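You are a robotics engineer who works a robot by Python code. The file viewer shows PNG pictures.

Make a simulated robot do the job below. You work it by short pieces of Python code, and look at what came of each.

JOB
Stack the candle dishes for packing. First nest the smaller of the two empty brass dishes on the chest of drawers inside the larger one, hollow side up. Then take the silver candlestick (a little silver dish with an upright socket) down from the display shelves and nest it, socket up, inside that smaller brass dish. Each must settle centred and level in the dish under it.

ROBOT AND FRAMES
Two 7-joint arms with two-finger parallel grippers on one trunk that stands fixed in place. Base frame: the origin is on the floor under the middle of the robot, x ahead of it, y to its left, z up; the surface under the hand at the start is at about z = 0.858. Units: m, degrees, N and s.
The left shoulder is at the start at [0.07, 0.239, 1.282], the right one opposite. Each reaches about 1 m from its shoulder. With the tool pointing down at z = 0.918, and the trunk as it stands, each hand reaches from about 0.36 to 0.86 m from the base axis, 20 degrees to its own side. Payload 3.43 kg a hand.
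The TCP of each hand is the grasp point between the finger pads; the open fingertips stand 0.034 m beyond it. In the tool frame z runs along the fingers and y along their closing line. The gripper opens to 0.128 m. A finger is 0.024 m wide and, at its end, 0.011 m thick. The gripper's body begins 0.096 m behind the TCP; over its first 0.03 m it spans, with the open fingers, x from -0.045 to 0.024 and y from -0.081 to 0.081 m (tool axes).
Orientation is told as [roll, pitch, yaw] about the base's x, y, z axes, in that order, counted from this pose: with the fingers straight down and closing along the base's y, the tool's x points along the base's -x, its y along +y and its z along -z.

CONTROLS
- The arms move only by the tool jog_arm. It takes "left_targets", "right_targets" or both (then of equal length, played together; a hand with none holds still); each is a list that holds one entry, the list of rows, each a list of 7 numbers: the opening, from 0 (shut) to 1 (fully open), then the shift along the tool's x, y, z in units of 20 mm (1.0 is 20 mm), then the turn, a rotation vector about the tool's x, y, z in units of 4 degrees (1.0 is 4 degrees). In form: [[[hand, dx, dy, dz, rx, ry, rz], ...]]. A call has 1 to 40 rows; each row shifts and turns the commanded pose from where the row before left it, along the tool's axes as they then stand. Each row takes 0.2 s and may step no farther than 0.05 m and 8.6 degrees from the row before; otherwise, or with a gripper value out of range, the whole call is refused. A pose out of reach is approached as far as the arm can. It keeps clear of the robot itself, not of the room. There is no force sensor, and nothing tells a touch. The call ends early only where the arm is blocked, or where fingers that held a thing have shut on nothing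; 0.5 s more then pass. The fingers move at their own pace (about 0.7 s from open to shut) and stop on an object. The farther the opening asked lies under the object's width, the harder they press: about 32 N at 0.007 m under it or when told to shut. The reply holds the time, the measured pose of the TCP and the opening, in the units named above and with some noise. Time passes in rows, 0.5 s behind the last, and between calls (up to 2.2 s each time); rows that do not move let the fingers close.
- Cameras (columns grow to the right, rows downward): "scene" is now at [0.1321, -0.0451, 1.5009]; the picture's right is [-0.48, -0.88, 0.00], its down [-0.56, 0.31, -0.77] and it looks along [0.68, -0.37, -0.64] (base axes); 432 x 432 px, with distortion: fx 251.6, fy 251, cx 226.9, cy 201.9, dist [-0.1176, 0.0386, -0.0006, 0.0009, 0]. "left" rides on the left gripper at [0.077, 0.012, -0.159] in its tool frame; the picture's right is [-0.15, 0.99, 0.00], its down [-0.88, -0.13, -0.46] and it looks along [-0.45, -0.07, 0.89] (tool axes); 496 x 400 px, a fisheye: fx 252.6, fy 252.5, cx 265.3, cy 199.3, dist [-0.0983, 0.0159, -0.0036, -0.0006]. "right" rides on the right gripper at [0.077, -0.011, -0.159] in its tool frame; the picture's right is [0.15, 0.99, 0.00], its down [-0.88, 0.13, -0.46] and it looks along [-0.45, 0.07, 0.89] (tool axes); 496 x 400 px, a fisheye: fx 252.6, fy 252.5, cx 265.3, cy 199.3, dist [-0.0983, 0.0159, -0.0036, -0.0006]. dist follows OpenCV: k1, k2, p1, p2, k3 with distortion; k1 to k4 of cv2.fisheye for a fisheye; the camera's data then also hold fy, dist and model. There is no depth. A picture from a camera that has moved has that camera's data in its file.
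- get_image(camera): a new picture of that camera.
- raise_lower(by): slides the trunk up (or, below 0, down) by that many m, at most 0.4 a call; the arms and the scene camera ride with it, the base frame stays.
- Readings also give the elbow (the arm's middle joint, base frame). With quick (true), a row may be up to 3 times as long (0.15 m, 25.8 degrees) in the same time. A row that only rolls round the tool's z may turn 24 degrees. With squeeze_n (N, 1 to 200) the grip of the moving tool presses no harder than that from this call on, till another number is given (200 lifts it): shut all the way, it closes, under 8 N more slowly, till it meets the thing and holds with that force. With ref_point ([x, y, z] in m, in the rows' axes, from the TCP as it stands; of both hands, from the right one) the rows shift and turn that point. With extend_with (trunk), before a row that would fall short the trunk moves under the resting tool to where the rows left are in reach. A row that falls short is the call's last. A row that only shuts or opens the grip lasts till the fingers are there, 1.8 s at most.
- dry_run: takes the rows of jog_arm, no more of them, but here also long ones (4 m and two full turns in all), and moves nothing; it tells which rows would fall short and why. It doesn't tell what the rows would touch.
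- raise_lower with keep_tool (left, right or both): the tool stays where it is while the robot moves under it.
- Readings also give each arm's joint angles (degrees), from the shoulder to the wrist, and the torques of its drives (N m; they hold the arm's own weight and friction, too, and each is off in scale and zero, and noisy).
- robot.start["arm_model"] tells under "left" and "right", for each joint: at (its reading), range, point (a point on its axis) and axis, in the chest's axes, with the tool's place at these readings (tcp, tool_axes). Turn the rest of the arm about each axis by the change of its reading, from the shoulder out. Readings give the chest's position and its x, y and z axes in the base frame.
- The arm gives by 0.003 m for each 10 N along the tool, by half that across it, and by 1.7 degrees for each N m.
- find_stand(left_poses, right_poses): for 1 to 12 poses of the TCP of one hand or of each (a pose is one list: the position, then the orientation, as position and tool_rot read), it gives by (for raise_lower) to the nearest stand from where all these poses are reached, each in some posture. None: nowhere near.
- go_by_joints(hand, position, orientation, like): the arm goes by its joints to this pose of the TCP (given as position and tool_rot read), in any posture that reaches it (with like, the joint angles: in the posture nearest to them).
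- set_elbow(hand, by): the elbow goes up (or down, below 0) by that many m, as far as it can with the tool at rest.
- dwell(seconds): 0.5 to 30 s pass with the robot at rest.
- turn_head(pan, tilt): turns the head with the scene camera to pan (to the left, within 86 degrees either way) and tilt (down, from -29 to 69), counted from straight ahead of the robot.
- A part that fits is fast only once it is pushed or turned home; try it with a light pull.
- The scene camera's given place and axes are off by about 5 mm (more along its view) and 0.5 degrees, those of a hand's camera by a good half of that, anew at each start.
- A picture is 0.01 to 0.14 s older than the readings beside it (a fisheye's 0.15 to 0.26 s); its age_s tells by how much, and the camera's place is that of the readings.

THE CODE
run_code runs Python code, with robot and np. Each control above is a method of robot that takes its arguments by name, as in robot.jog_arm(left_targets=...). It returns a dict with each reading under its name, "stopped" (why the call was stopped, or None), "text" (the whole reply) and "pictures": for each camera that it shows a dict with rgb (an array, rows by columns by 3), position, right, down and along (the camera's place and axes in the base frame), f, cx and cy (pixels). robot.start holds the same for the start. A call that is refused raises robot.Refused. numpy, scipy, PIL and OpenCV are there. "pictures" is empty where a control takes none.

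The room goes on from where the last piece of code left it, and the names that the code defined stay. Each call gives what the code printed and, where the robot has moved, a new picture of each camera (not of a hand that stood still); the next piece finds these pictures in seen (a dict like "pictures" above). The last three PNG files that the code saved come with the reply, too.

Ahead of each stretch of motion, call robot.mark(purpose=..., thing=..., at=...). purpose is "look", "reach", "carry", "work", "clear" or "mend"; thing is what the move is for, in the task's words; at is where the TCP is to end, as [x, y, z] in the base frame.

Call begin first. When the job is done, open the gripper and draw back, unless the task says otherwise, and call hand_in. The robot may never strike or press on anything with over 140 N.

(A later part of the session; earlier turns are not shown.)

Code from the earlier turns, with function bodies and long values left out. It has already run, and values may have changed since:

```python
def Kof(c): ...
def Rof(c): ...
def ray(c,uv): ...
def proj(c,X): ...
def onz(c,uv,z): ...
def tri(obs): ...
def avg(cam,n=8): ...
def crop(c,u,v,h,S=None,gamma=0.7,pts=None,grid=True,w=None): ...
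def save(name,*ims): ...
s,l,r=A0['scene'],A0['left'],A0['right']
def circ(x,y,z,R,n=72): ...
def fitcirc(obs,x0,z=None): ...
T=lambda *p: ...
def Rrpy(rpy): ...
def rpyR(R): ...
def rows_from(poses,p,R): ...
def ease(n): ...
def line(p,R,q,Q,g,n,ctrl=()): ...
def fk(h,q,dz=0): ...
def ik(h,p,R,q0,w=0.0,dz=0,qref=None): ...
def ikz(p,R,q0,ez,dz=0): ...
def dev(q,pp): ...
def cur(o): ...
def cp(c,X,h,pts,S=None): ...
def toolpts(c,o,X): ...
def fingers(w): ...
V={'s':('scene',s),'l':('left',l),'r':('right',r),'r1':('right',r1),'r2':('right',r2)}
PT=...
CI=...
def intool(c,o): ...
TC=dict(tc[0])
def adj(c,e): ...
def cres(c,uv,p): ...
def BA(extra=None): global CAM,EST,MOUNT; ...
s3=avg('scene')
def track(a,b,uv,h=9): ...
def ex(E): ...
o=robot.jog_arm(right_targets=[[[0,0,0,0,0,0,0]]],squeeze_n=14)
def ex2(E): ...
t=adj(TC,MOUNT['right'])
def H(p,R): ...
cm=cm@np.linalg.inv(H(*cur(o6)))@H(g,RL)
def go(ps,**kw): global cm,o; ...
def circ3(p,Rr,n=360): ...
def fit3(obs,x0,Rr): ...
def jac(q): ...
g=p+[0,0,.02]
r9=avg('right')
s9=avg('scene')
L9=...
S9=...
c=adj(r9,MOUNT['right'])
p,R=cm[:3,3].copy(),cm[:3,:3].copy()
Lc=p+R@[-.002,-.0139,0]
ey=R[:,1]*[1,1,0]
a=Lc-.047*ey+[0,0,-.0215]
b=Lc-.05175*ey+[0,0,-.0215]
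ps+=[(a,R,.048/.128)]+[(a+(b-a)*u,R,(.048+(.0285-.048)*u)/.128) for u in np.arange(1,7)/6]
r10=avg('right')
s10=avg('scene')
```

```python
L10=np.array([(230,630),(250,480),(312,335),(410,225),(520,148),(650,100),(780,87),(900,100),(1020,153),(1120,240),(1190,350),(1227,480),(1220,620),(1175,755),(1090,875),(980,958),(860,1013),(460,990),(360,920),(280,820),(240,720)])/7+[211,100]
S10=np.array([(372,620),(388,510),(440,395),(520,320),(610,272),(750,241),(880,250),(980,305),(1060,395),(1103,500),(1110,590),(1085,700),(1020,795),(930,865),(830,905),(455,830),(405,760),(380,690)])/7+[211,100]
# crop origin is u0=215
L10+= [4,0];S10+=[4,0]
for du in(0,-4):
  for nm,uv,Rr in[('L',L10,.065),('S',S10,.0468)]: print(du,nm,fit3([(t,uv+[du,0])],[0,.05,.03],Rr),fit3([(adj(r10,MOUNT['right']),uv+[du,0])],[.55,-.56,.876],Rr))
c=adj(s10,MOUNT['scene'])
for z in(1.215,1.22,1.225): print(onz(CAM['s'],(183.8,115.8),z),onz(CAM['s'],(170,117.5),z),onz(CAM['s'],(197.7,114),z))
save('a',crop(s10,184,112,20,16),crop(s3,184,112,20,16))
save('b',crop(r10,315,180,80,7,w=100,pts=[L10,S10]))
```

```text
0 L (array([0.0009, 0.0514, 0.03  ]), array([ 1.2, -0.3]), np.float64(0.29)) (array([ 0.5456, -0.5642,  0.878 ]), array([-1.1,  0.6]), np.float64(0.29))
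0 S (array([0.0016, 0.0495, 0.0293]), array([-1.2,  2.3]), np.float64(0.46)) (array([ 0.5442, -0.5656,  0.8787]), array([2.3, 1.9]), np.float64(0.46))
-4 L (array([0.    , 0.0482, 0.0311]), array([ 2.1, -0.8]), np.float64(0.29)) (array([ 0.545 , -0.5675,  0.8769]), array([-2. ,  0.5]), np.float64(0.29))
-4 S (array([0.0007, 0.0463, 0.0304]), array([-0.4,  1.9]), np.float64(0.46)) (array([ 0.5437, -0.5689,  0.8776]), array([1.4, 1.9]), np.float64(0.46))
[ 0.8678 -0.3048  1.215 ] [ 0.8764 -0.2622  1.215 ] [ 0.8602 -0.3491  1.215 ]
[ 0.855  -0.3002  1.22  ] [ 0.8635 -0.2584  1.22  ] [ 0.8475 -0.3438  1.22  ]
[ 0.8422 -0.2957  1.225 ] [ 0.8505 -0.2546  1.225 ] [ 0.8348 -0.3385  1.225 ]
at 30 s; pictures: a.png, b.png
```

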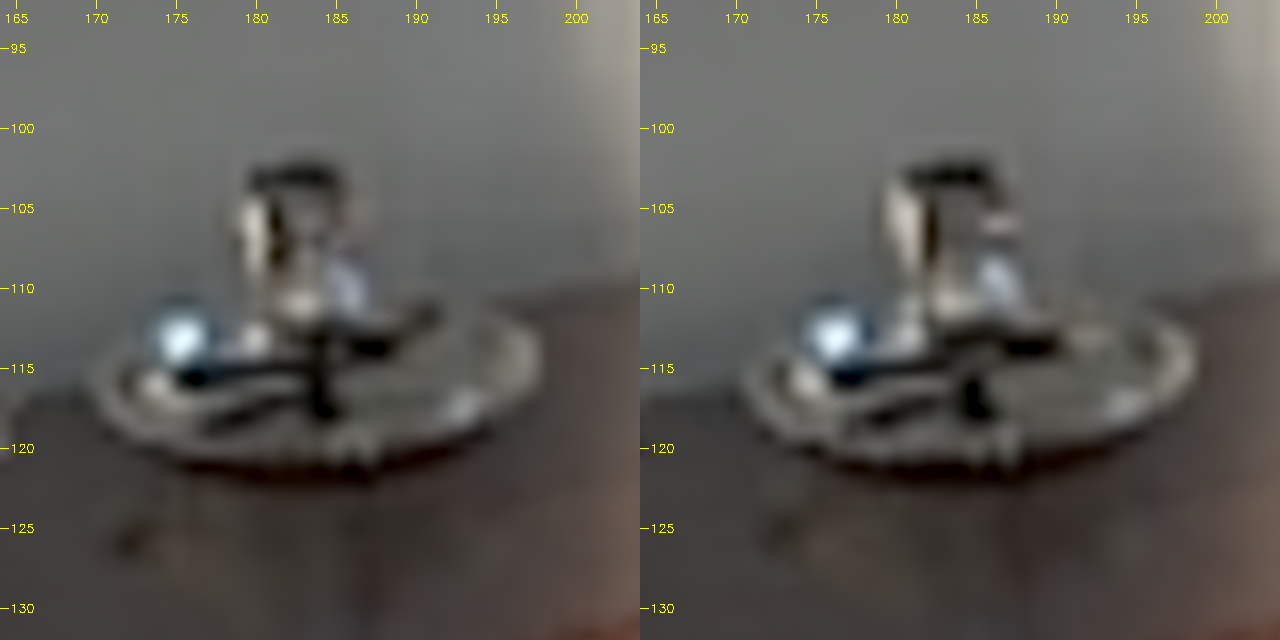

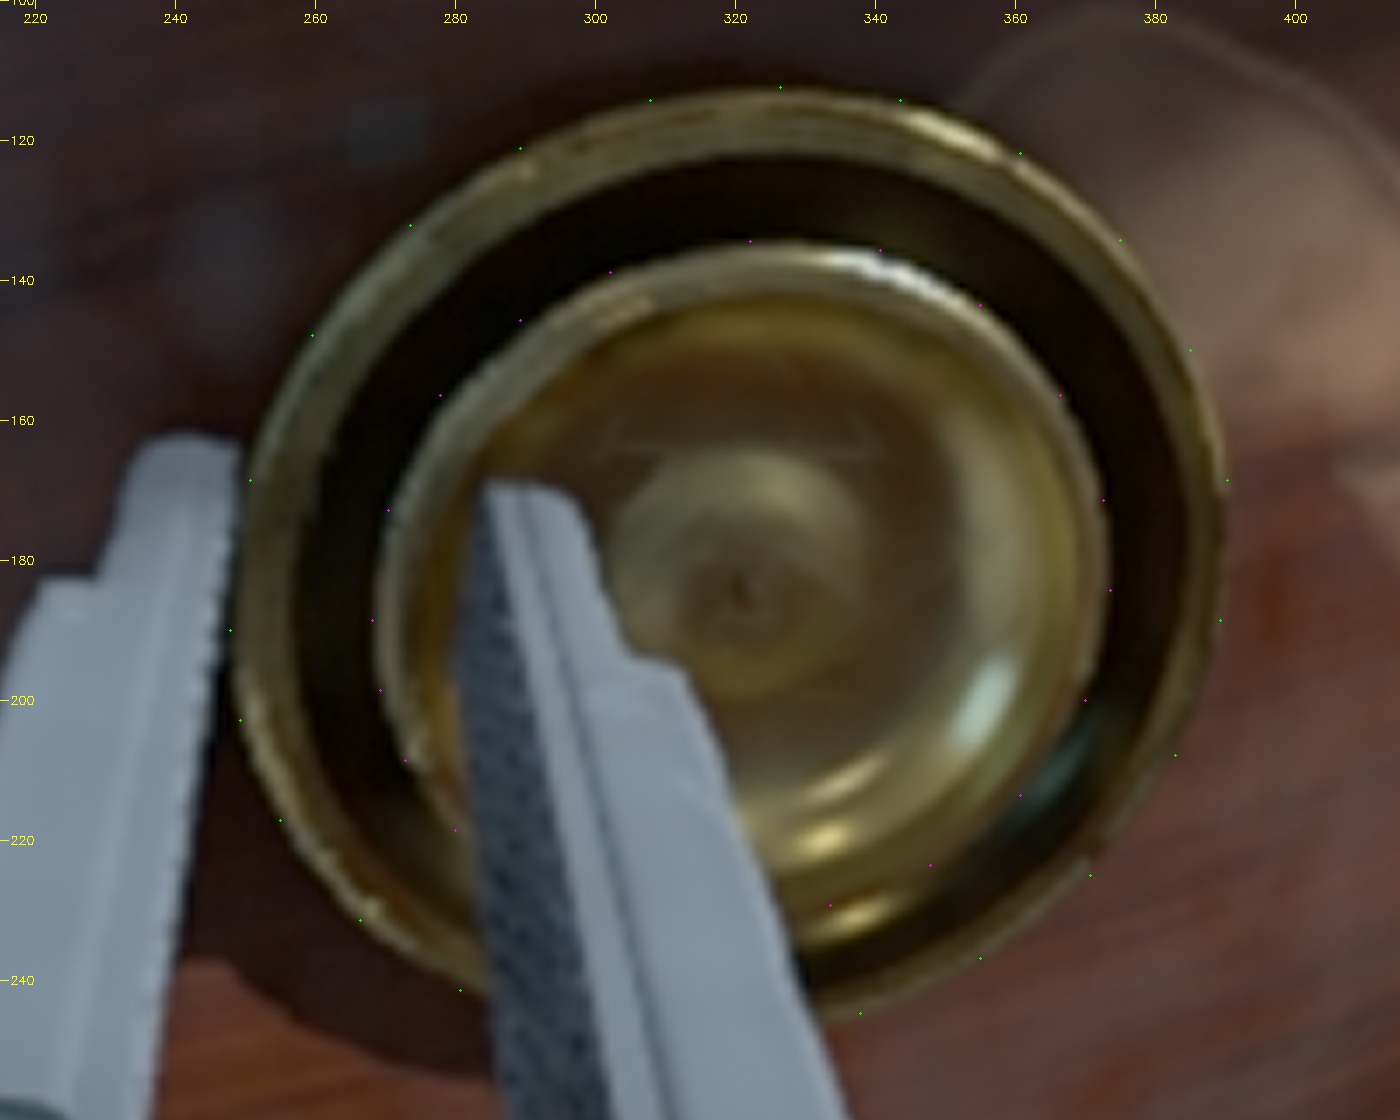

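```python
p,R=cm[:3,3].copy(),cm[:3,:3].copy()
RC=Rrpy((0,-55,0));G=np.array([.834,-.298,1.258]);pre=np.array([.66,-.298,1.29])
up=p+[0,0,.03]
base=[(up,R,.3)]+line(up,R,pre,RC,.45,14,ctrl=[up+[0,0,.12],(.53,-.33,1.27)])+line(pre,RC,G,RC,.45,3)+line(G,RC,pre,RC,0,3)
for yaw in(15,0,-30,-55,-65,-75,-90):
    RP=Rrpy((0,-55,yaw));g=np.array([.5445,-.5656,.9])-.02*RP[:,2]
    ps=base+line(pre,RC,g,RP,0,16,ctrl=[(.54,-.33,1.28),g+[0,0,.15]])
    print(yaw,robot.dry_run(right_targets=[rows_from(ps,p,R)])['text'])
```

```text
15 right hand would fall short: row 37 (row 37: joint 3, 5 at its end (1 is at the shoulder); short by 0.009 m and 0.0 degrees; another posture of the arm reaches the last pose; with extend_with the robot looks for a place from which the rows are in reach)
0 every row is in reach
-30 right hand would fall short: row 34, 35, 36, 37 (row 34: joint 5 at its end (1 is at the shoulder); short by 0.019 m and 1.0 degrees; another posture of the arm reaches the last pose; with extend_with the robot looks for a place from which the rows are in reach)
-55 every row is in reach
-65 every row is in reach
-75 every row is in reach
-90 every row is in reach
at 30 s; pictures: scene
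```

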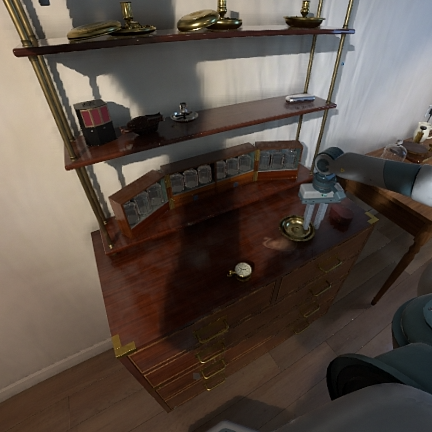

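```python
up=p+[0,0,.025]
robot.mark(purpose='clear',thing='smaller brass dish',at=up.tolist())
go([(p,R,.29)]+line(p,R,up,R,.29,3))
o11=o;r11=avg('right',4)
w1=np.array([.64,-.355,1.29])
robot.mark(purpose='reach',thing='silver candlestick',at=G.tolist())
go(line(up,R,w1,RC,.5,18,ctrl=[up+[0,0,.12],(.55,-.43,1.27)]))
o12=o;r12=avg('right');s12=avg('scene')
c=adj(r12,MOUNT['right']);u=proj(c,[.85,-.298,1.235]);print(u)
save('a',crop(c,u[0],u[1],40))
save('b',crop(r11,315,170,80,7,w=100))
```

```text
None {'right_position': [0.5259, -0.6104, 0.932], 'right_tool_rot': [0.1, 0.4, -25.1], 'right_opening': 0.0377, 'right_joint angles': [60.9, 76.0, -70.5, 88.8, -96.5, 81.1, -142.8], 'right_joint torques': [12.71, 14.7, 9.57, 1.41, -0.09, 0.15, -0.12], 'right_elbow': [0.1915, -0.6459, 1.2276], "right joints allow a turn about the tool's z of": [310.0, -20.0]} err [-0.0001  0.0019  0.    ]
None {'right_position': [0.6411, -0.3558, 1.2913], 'right_tool_rot': [0.1, -54.9, 0.3], 'right_opening': 0.0642, 'right_joint angles': [84.7, 64.0, -56.3, 125.5, -122.0, 85.1, -124.9], 'right_joint torques': [13.99, 3.15, 8.69, -0.66, -0.98, -0.51, -0.11], 'right_elbow': [0.2814, -0.6123, 1.2815], "right joints allow a turn about the tool's z of": [320.0, -50.0]} err [ 0.0011 -0.0008  0.0013]
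[294.1273 185.7843]
at 36 s; pictures: scene, right, a.png, b.png
```

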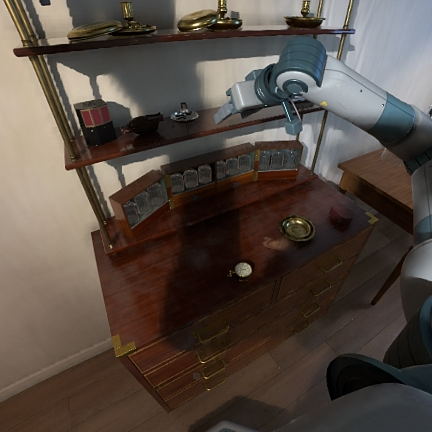

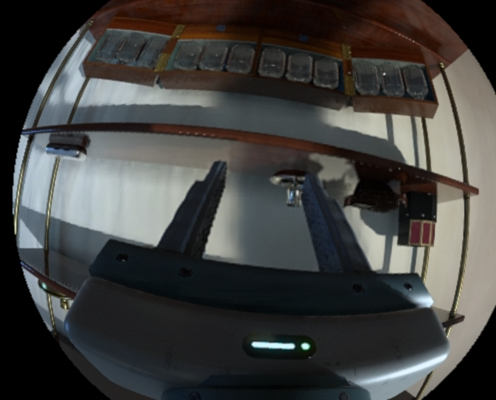

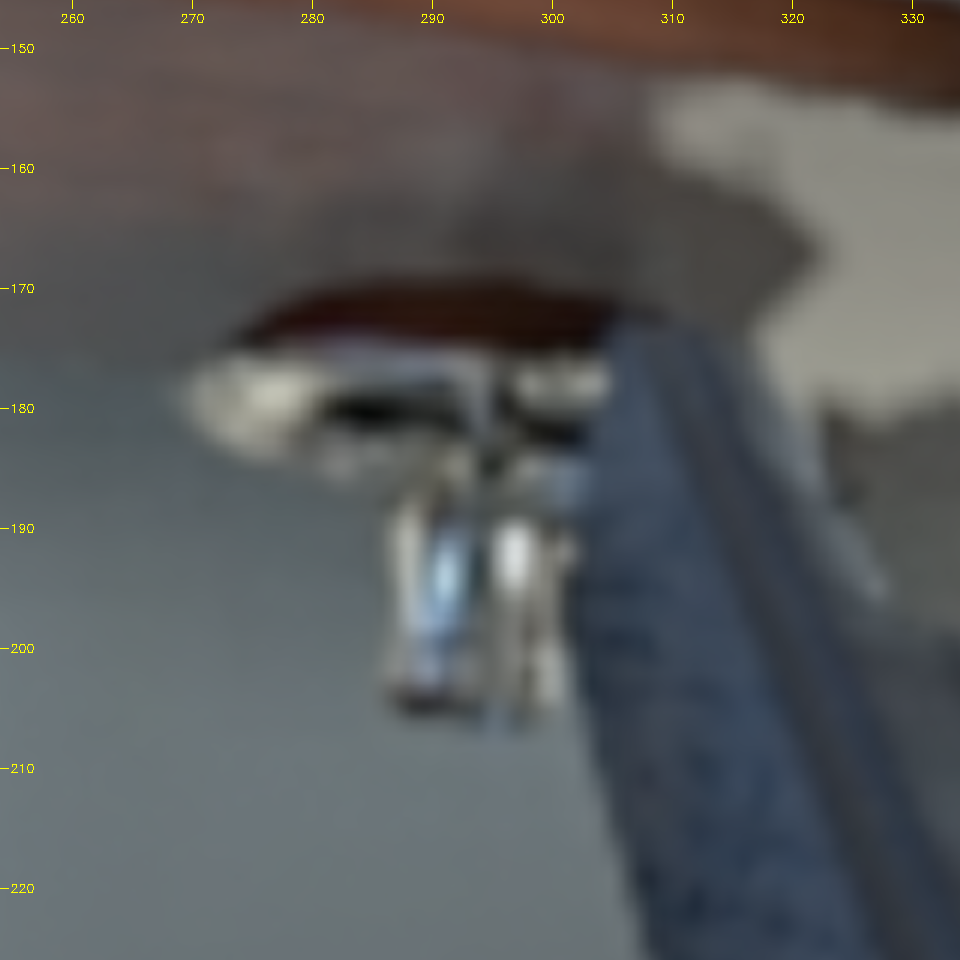

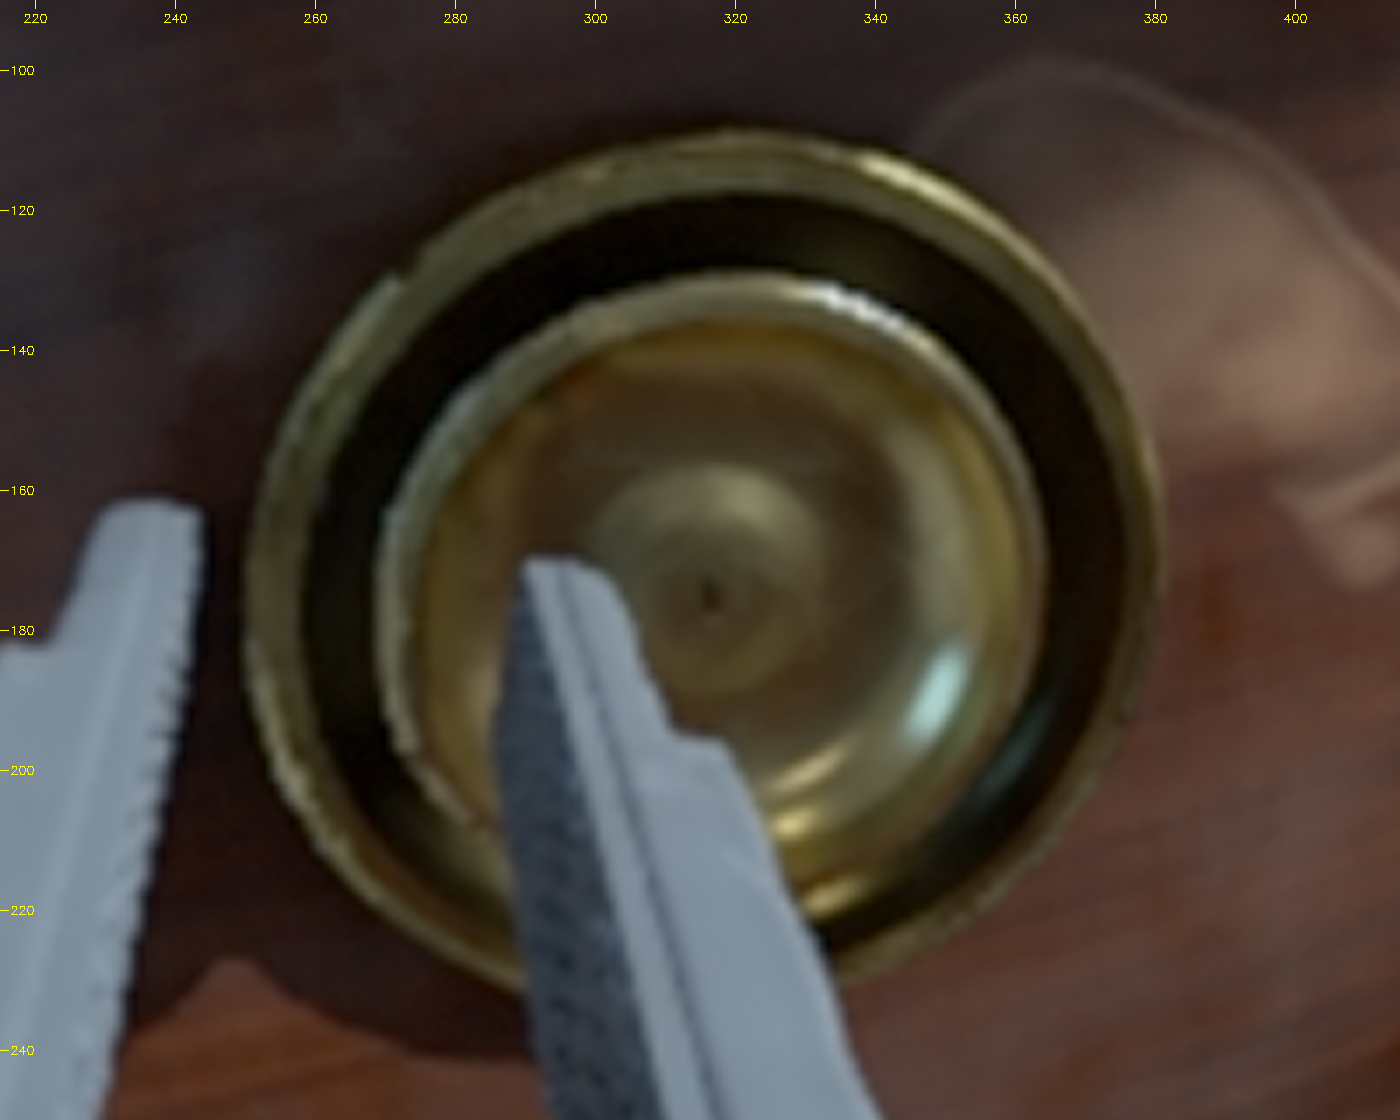

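```python
c=adj(r12,MOUNT['right']);cs=CAM['s']
print('top',tri([(c,(293.2,205)),(cs,(182.8,103.5))]))
print('dish',tri([(c,(294,180.8)),(cs,(183.8,115.8))]))
print('midFL',proj(c,EST['midFL']),'topFL',proj(c,EST['topFL']))
ed=lambda z:np.array([[.7315,y,z] for y in np.linspace(-.84,.047,60)])
save('a',crop(c,248,200,200,3,w=248,pts=[proj(c,ed(1.21)),proj(c,ed(1.435))],grid=False))
cs=adj(s12,MOUNT['scene'])
save('b',crop(cs,280,95,70,pts=[toolpts(cs,o12,np.array([[.077,-.011,-.159],[0,0,0],[0,0,-.236]])),toolpts(cs,o12,circ(0,0,0,.05)[:,[0,2,1]]+[0,0,-.236]),toolpts(cs,o12,circ(0,0,0,.025)[:,[0,2,1]]+[.077,-.011,-.159])]))
```

```text
top (array([ 0.8423, -0.2968,  1.2647]), [array([ 0.6, -1.2]), array([ 0.1, -0.7])])
dish (array([ 0.8489, -0.2985,  1.2249]), [array([ 0.6, -1.4]), array([ 0.1, -0.8])])
midFL [478.8426 191.2476] topFL [464.2876 317.9023]
at 36 s; pictures: a.png, b.png
```

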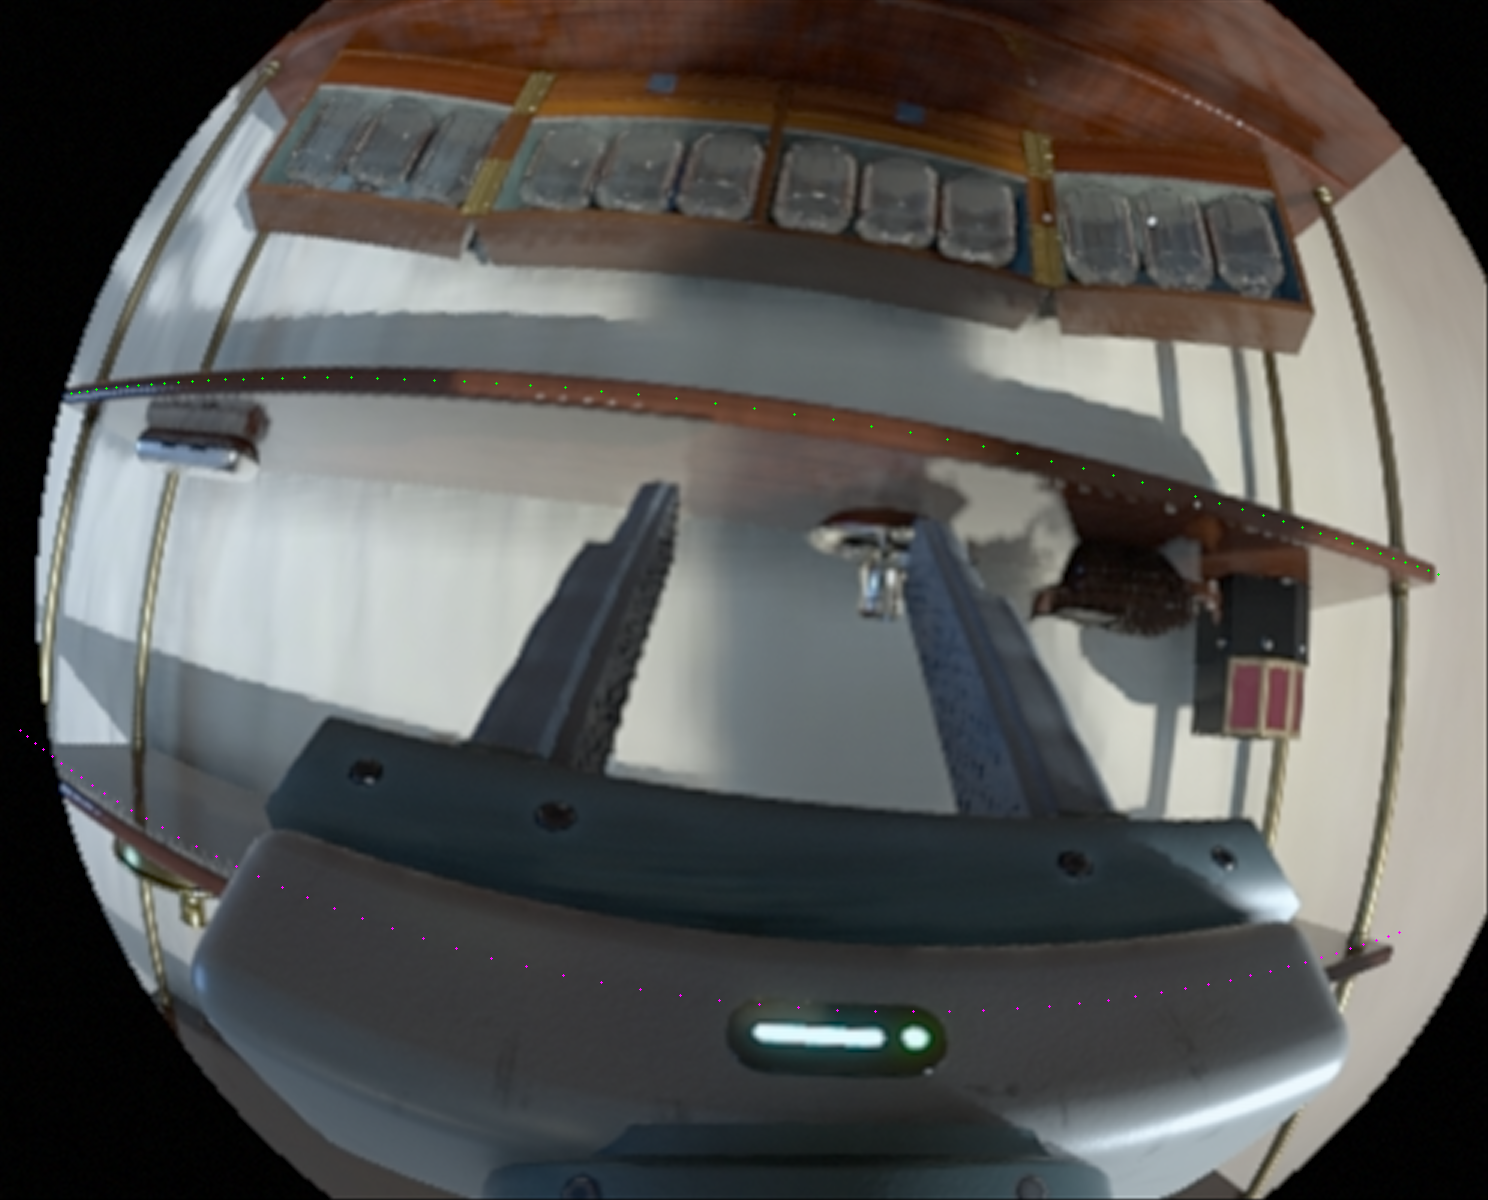

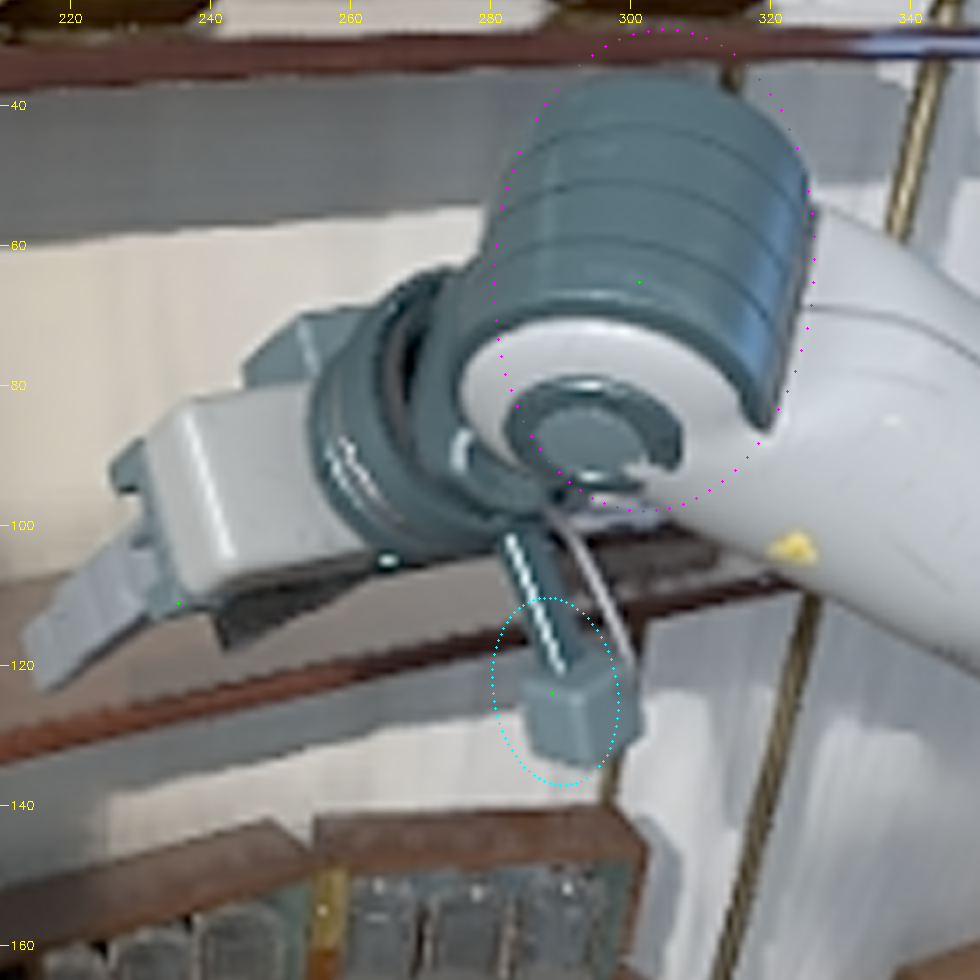

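```python
p,R=cm[:3,3].copy(),cm[:3,:3].copy()
robot.mark(purpose='reach',thing='silver candlestick',at=[.83,-.298,1.264])
go(line(p,R,np.array([.785,-.298,1.27]),RC,.45,9,ctrl=[(.71,-.298,1.28)]))
o13=o;r13=avg('right');s13=avg('scene');l13=avg('left',4)
c=adj(r13,MOUNT['right']);u=proj(c,[.845,-.298,1.235]);print(u)
save('a',crop(c,265,180,50))
save('b',crop(s13,190,105,25))
```

```text
None {'right_position': [0.7862, -0.2989, 1.2701], 'right_tool_rot': [0.1, -54.9, 0.1], 'right_opening': 0.0572, 'right_joint angles': [85.5, 46.7, -62.8, 102.2, -131.2, 78.7, -130.2], 'right_joint torques': [19.49, 1.53, 9.16, 0.68, -0.98, -0.57, -0.14], 'right_elbow': [0.3861, -0.5275, 1.2735], "right joints allow a turn about the tool's z of": [340.0, -50.0]} err [ 0.0012 -0.0009  0.0001]
[263.9632 169.9465]
at 38 s; pictures: scene, right, a.png, b.png
```

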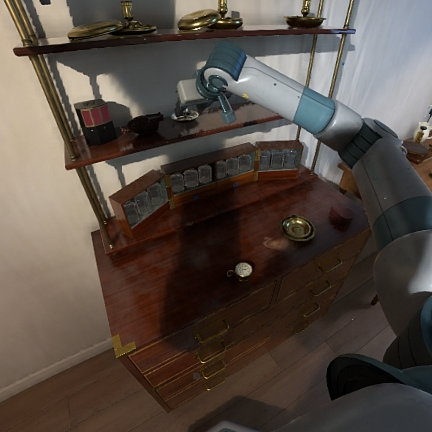

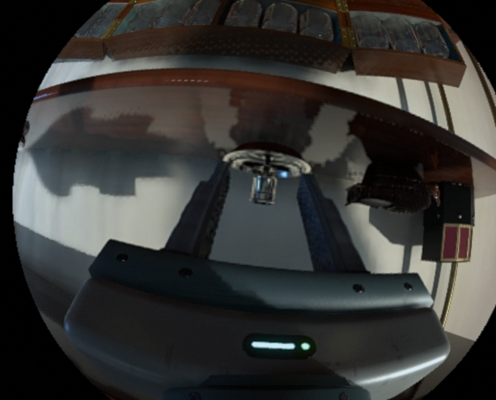

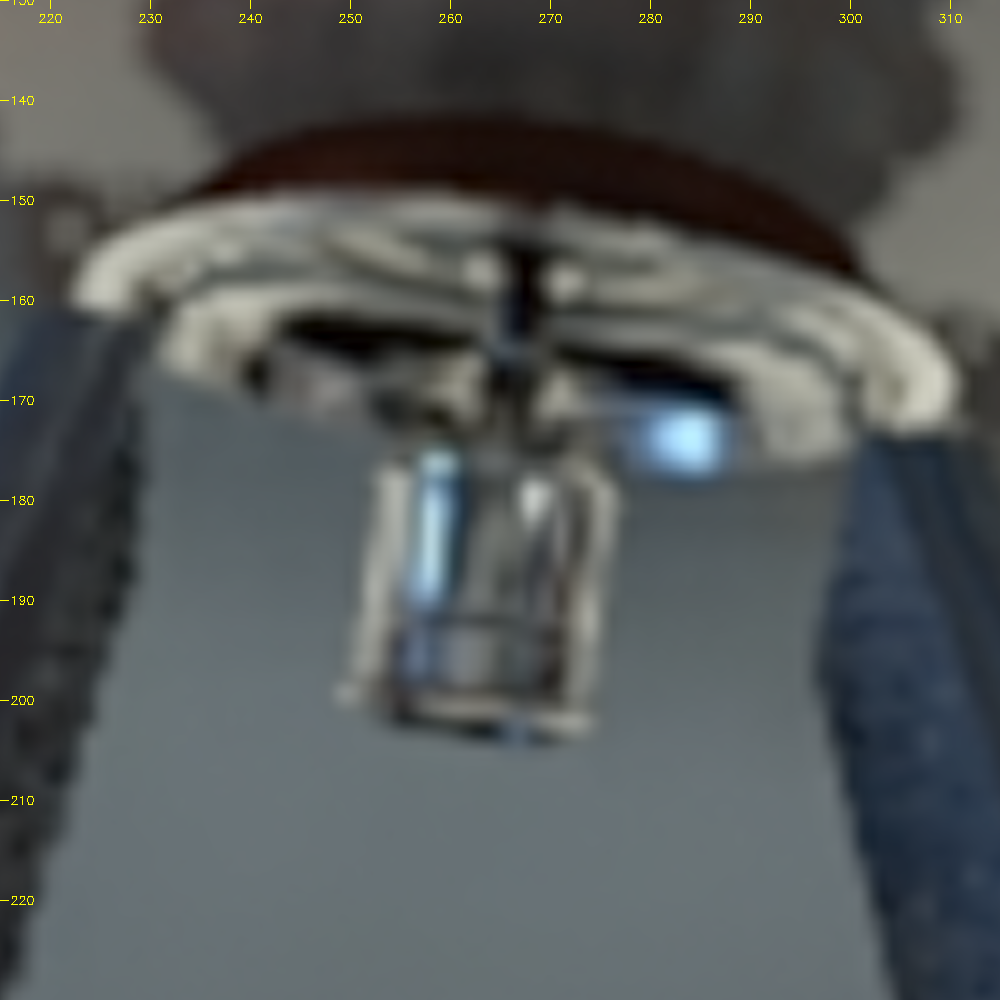

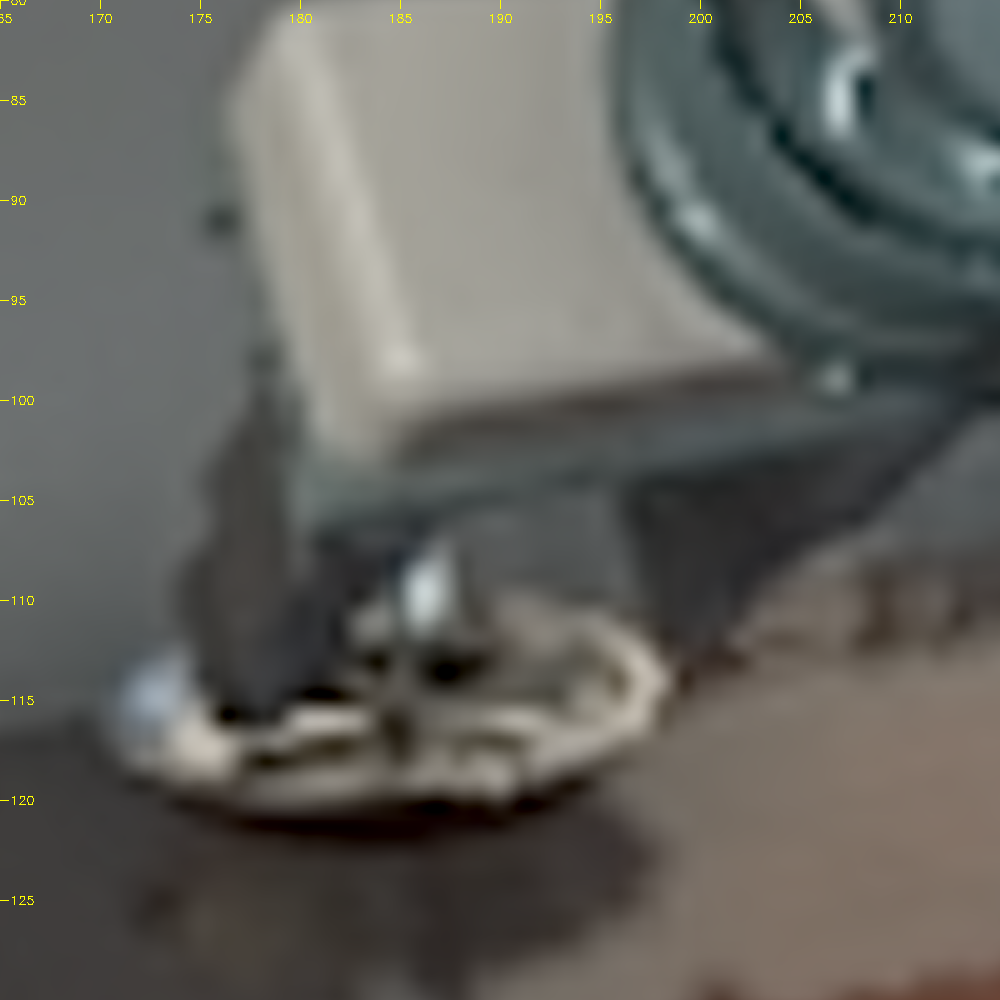

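```python
V['r12']=('right',r12);V['r13']=('right',r13);V['s13']=('scene',s13)
for k in ['A','B','C','W','midFL','topFL']: PT[k]['s13']=track(s,s13,PT[k]['s'])
C13=np.array([(72,295),(95,255),(150,220),(240,197),(380,190),(520,198),(660,218),(790,255),(880,295),(940,345),(962,385),(940,428),(800,472),(690,475),(310,425),(200,385)])/10+[215,130]
C12=np.array([(180,397),(215,362),(290,345),(400,339),(560,350),(210,438),(270,465),(350,483)])/12+[254,146]
Cs=np.array([(100,725),(140,780),(250,812),(400,815),(520,797),(620,750),(672,685),(620,618),(520,595),(150,660)])/20+[165,80]
CI['K']=([.845,-.298,1.226,.041],dict(r13=C13,r12=C12,s13=Cs))
PT['Kt']=dict(r13=(261.4,201.6),r12=(293.2,205),s=(182.8,103.5))
PT['midFL']['r12']=(478,191.3);PT['topFL']['r12']=(463.7,317.3)
def ex3(E): return np.r_[ex2(E),(E['Kt'][:2]-E['K'][:2])/.0005]
BA(ex3)
c=CAM['r13'];K=EST['K']
def atx(c,uv,x):
    d=ray(c,uv);return c['position']+d*(x-c['position'][0])/d[0]
for uv in[(253,176),(276.8,178.5),(250,197),(274.7,199),(248.3,199.2),(275,202.3)]: print(atx(c,uv,K[0]))
save('a',crop(c,265,180,50,pts=[proj(c,circ(*K)),proj(c,circ(*EST['Kt'],.012)),proj(c,circ(K[0],K[1],K[2]-.01,.03))]))
```

```text
rms 0.6947558457694586 {'scene': array([ 0.0004,  0.0015, -0.0052, -0.001 ,  0.0079,  0.0012]), 'left': array([ 0.0025,  0.001 , -0.0016, -0.0026,  0.0047, -0.0029]), 'right': array([-0.0004, -0.0016, -0.0028, -0.0001,  0.0033, -0.0027])}
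A [0.4504 0.0716 0.8559] [0.0006 0.0007 0.001 ]
B [0.4494 0.0405 0.8558] [0.0006 0.0006 0.001 ]
C [0.4853 0.0711 0.8559] [0.0006 0.0007 0.001 ]
D [0.486 0.09  0.856] [0.0006 0.0008 0.001 ]
W [ 0.4854 -0.301   0.8851] [0.0005 0.0005 0.0008]
Sc [ 0.607  -0.0584  0.8626] [0.0007 0.0006 0.0013]
FR [ 0.4327 -0.8978  0.852 ] [0.0018 0.0044 0.0049]
BL [0.9033 0.0874 0.8537] [0.0039 0.0016 0.0048]
midFL [0.7341 0.0485 1.2099] [0.0013 0.0009 0.001 ]
midFR [ 0.7285 -0.8422  1.2135] [0.0025 0.0034 0.0023]
topFL [0.7327 0.0487 1.4515] [0.0014 0.001  0.0008]
Sc2 [ 0.5818 -0.1219  0.8626] [0.0006 0.0004 0.0013]
A2 [ 0.4496 -0.8725  0.856 ] [0.001  0.0016 0.001 ]
B2 [ 0.4489 -0.8411  0.856 ] [0.001  0.0015 0.001 ]
C2 [ 0.4849 -0.8726  0.8559] [0.001  0.0016 0.001 ]
Kt [ 0.8419 -0.2968  1.2658] [0.0022 0.0005 0.0007]
S [ 0.6069 -0.0582  0.8719  0.0471] [0.0006 0.0005 0.001  0.0002]
L [ 0.5511 -0.5521  0.8778  0.065 ] [0.0007 0.0005 0.0013 0.0003]
S2 [ 0.5817 -0.1218  0.8718  0.0471] [0.0005 0.0004 0.001  0.0002]
K [ 0.8419 -0.2964  1.2301  0.0433] [0.0022 0.0005 0.0008 0.0005]
[ 0.8419 -0.3078  1.2426]
[ 0.8419 -0.2851  1.2418]
[ 0.8419 -0.308   1.2628]
[ 0.8419 -0.2849  1.2616]
[ 0.8419 -0.3093  1.2651]
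[ 0.8419 -0.2842  1.2647]
at 38 s; pictures: a.png
```

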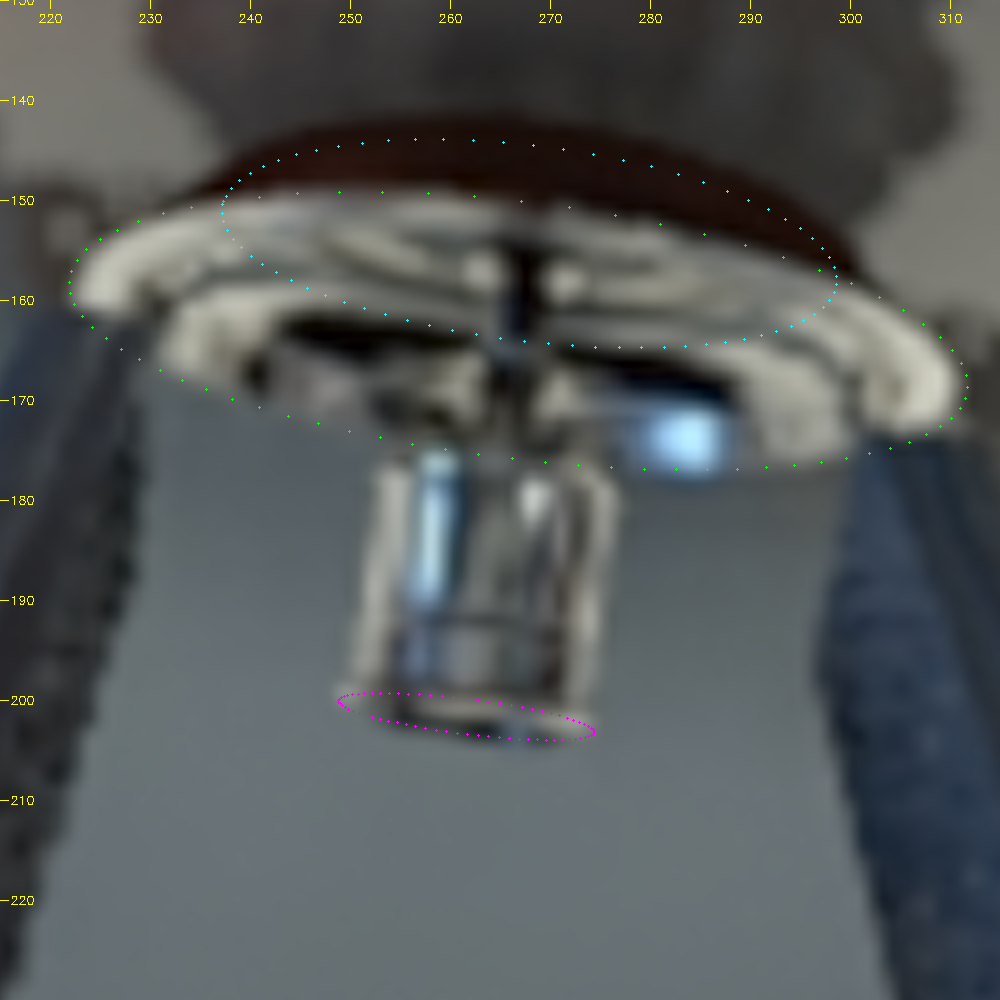

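```python
p,R=cm[:3,3].copy(),cm[:3,:3].copy();G=np.array([.8207,-.2957,1.2625])
robot.mark(purpose='reach',thing='silver candlestick',at=G.tolist())
go(line(p,R,G,RC,.33,6))
o14=o;r14=avg('right');s14=avg('scene');l14=avg('left',6)
c=adj(r14,MOUNT['right']);t=adj(TC,MOUNT['right'])
save('a',crop(c,265,180,60,pts=[proj(c,circ(*K)),proj(c,circ(*EST['Kt'],.012)),proj(t,fingers(o['right_opening']))]))
c=adj(s14,MOUNT['scene'])
save('b',crop(s14,190,105,25,pts=[proj(c,circ(*K))]))
```

```text
None {'right_position': [0.822, -0.2971, 1.2629], 'right_tool_rot': [0.2, -55.0, 0.2], 'right_opening': 0.0426, 'right_joint angles': [85.4, 43.6, -63.7, 95.1, -132.2, 75.2, -133.1], 'right_joint torques': [20.46, 2.11, 9.36, 1.25, -0.95, -0.6, -0.12], 'right_elbow': [0.4022, -0.5149, 1.2669], "right joints allow a turn about the tool's z of": [340.0, -50.0]} err [ 0.0013 -0.0014  0.0004]
at 40 s; pictures: scene, right, a.png, b.png
```

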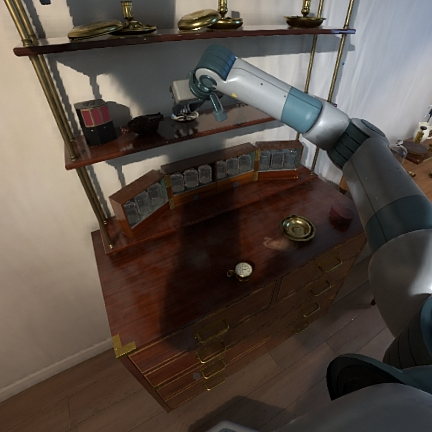

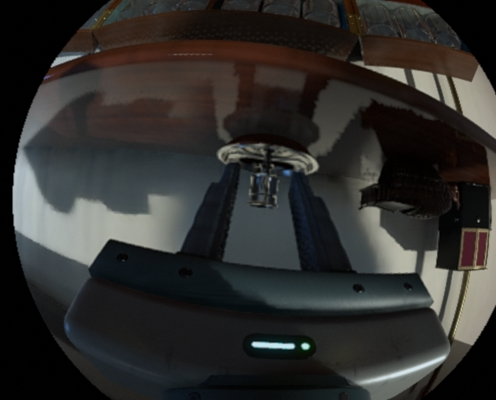

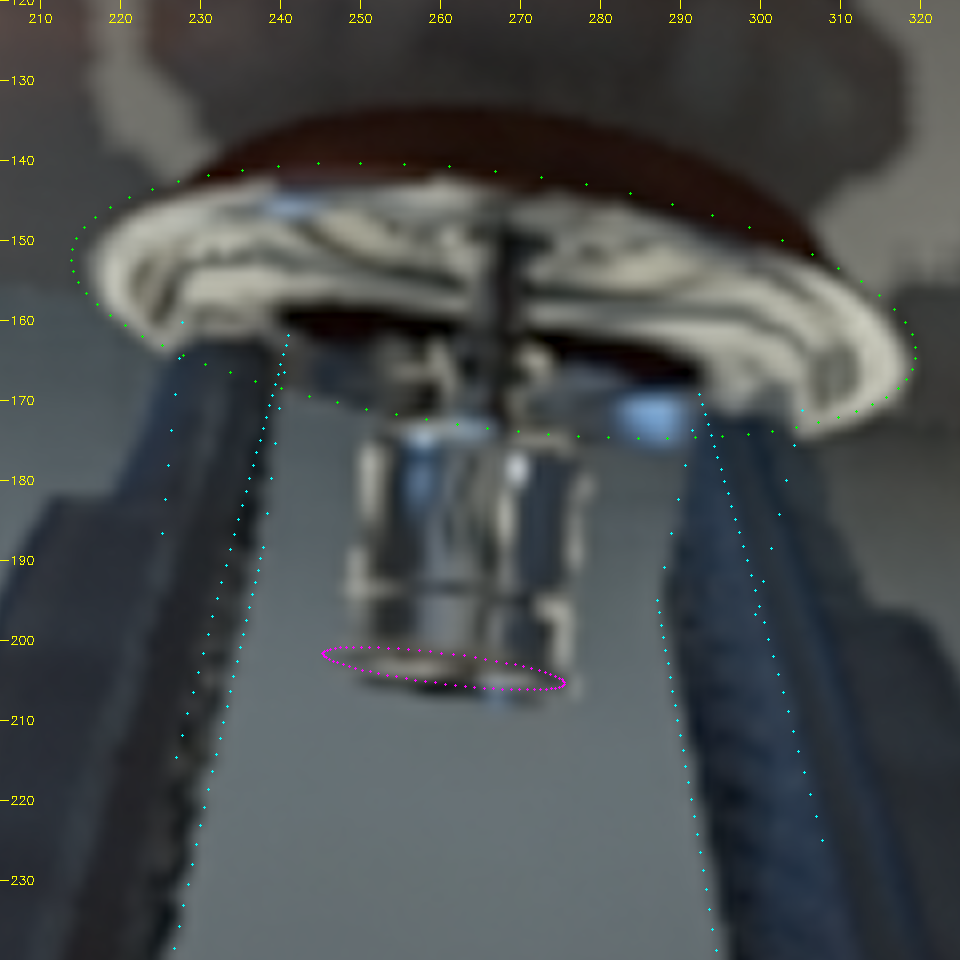

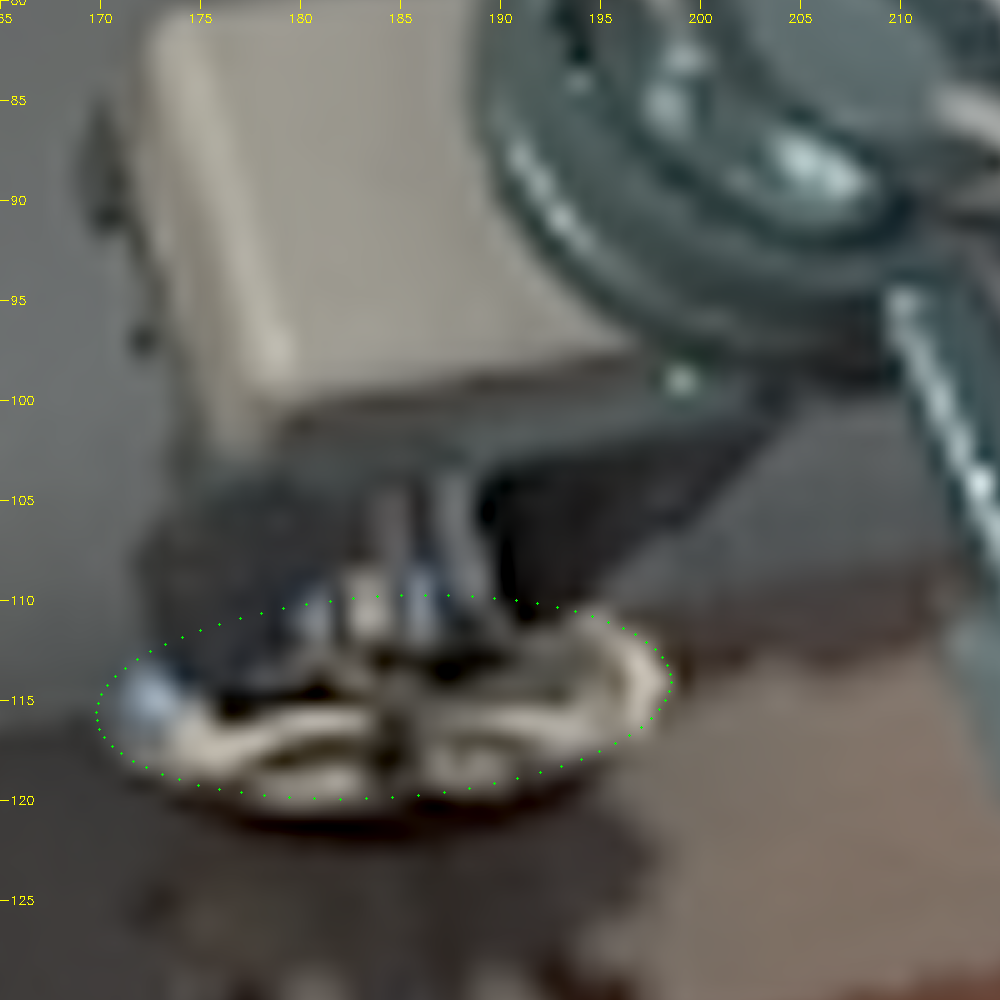

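```python
V['r14']=('right',r14)
C14=np.array([(86,260),(110,222),(190,190),(300,178),(440,177),(580,192),(700,222),(820,266),(885,315),(912,365),(890,405),(810,438),(660,445),(160,350),(105,308)])/8+[205,120]
CI['K'][1]['r14']=C14;PT['Kt']['r14']=(261.8,204.7)
BA(ex3)
K=EST['K'];print(CAM['r14']['position']-adj(r14,MOUNT['right'])['position'])
```

```text
rms 0.6966713629529148 {'scene': array([ 0.0003,  0.0014, -0.0054, -0.0009,  0.0079,  0.0005]), 'left': array([ 0.0029,  0.0008, -0.0017, -0.0026,  0.0045, -0.0034]), 'right': array([-0.0004, -0.0015, -0.003 , -0.    ,  0.0036, -0.003 ])}
A [0.4502 0.0716 0.856 ] [0.0006 0.0007 0.001 ]
B [0.4493 0.0405 0.8559] [0.0006 0.0006 0.001 ]
C [0.4852 0.0711 0.856 ] [0.0006 0.0007 0.001 ]
D [0.4858 0.0901 0.8561] [0.0006 0.0008 0.001 ]
W [ 0.4854 -0.301   0.8852] [0.0005 0.0005 0.0008]
Sc [ 0.6069 -0.0584  0.8627] [0.0007 0.0006 0.0013]
FR [ 0.4329 -0.8975  0.8526] [0.0018 0.0044 0.0049]
BL [0.9031 0.0876 0.8537] [0.0039 0.0016 0.0048]
midFL [0.7339 0.0488 1.21  ] [0.0013 0.0009 0.001 ]
midFR [ 0.7285 -0.8417  1.214 ] [0.0025 0.0034 0.0022]
topFL [0.7325 0.0491 1.4517] [0.0014 0.001  0.0008]
Sc2 [ 0.5818 -0.1218  0.8627] [0.0006 0.0004 0.0013]
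A2 [ 0.4498 -0.8726  0.8561] [0.001  0.0016 0.001 ]
B2 [ 0.4491 -0.8412  0.8561] [0.0009 0.0015 0.001 ]
C2 [ 0.4852 -0.8727  0.856 ] [0.001  0.0016 0.001 ]
Kt [ 0.8433 -0.2962  1.2658] [0.0021 0.0005 0.0005]
S [ 0.6068 -0.0581  0.872   0.0471] [0.0006 0.0005 0.001  0.0002]
L [ 0.5511 -0.5521  0.878   0.065 ] [0.0007 0.0005 0.0013 0.0003]
S2 [ 0.5817 -0.1218  0.8719  0.0471] [0.0005 0.0004 0.001  0.0002]
K [ 0.8433 -0.296   1.23    0.0433] [0.0021 0.0004 0.0007 0.0004]
[-0.0002 -0.0003 -0.0003]
at 40 s; pictures: none, as the robot has not moved
```

```python
G=G+[.0035,.0008,0]
robot.mark(purpose='reach',thing='silver candlestick',at=G.tolist())
go([(G,RC,.3),(G,RC,.25),(G,RC,0)],squeeze_n=16)
o15=o;r15=avg('right');s15=avg('scene')
t=adj(TC,MOUNT['right'])
save('a',crop(r15,265,180,60,pts=[C14,proj(t,fingers(o['right_opening']))]))
```

```text
None {'right_position': [0.8251, -0.2957, 1.2629], 'right_tool_rot': [0.1, -55.2, -0.1], 'right_opening': 0.0237, 'right_joint angles': [85.3, 43.3, -63.8, 94.6, -132.6, 74.9, -133.0], 'right_joint torques': [19.67, 2.73, 8.86, 0.89, -0.5, -0.16, -0.16], 'right_elbow': [0.4033, -0.5138, 1.272], "right joints allow a turn about the tool's z of": [340.0, -50.0]} err [ 0.0009 -0.0008  0.0004]
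at 42 s; pictures: scene, right, a.png
```

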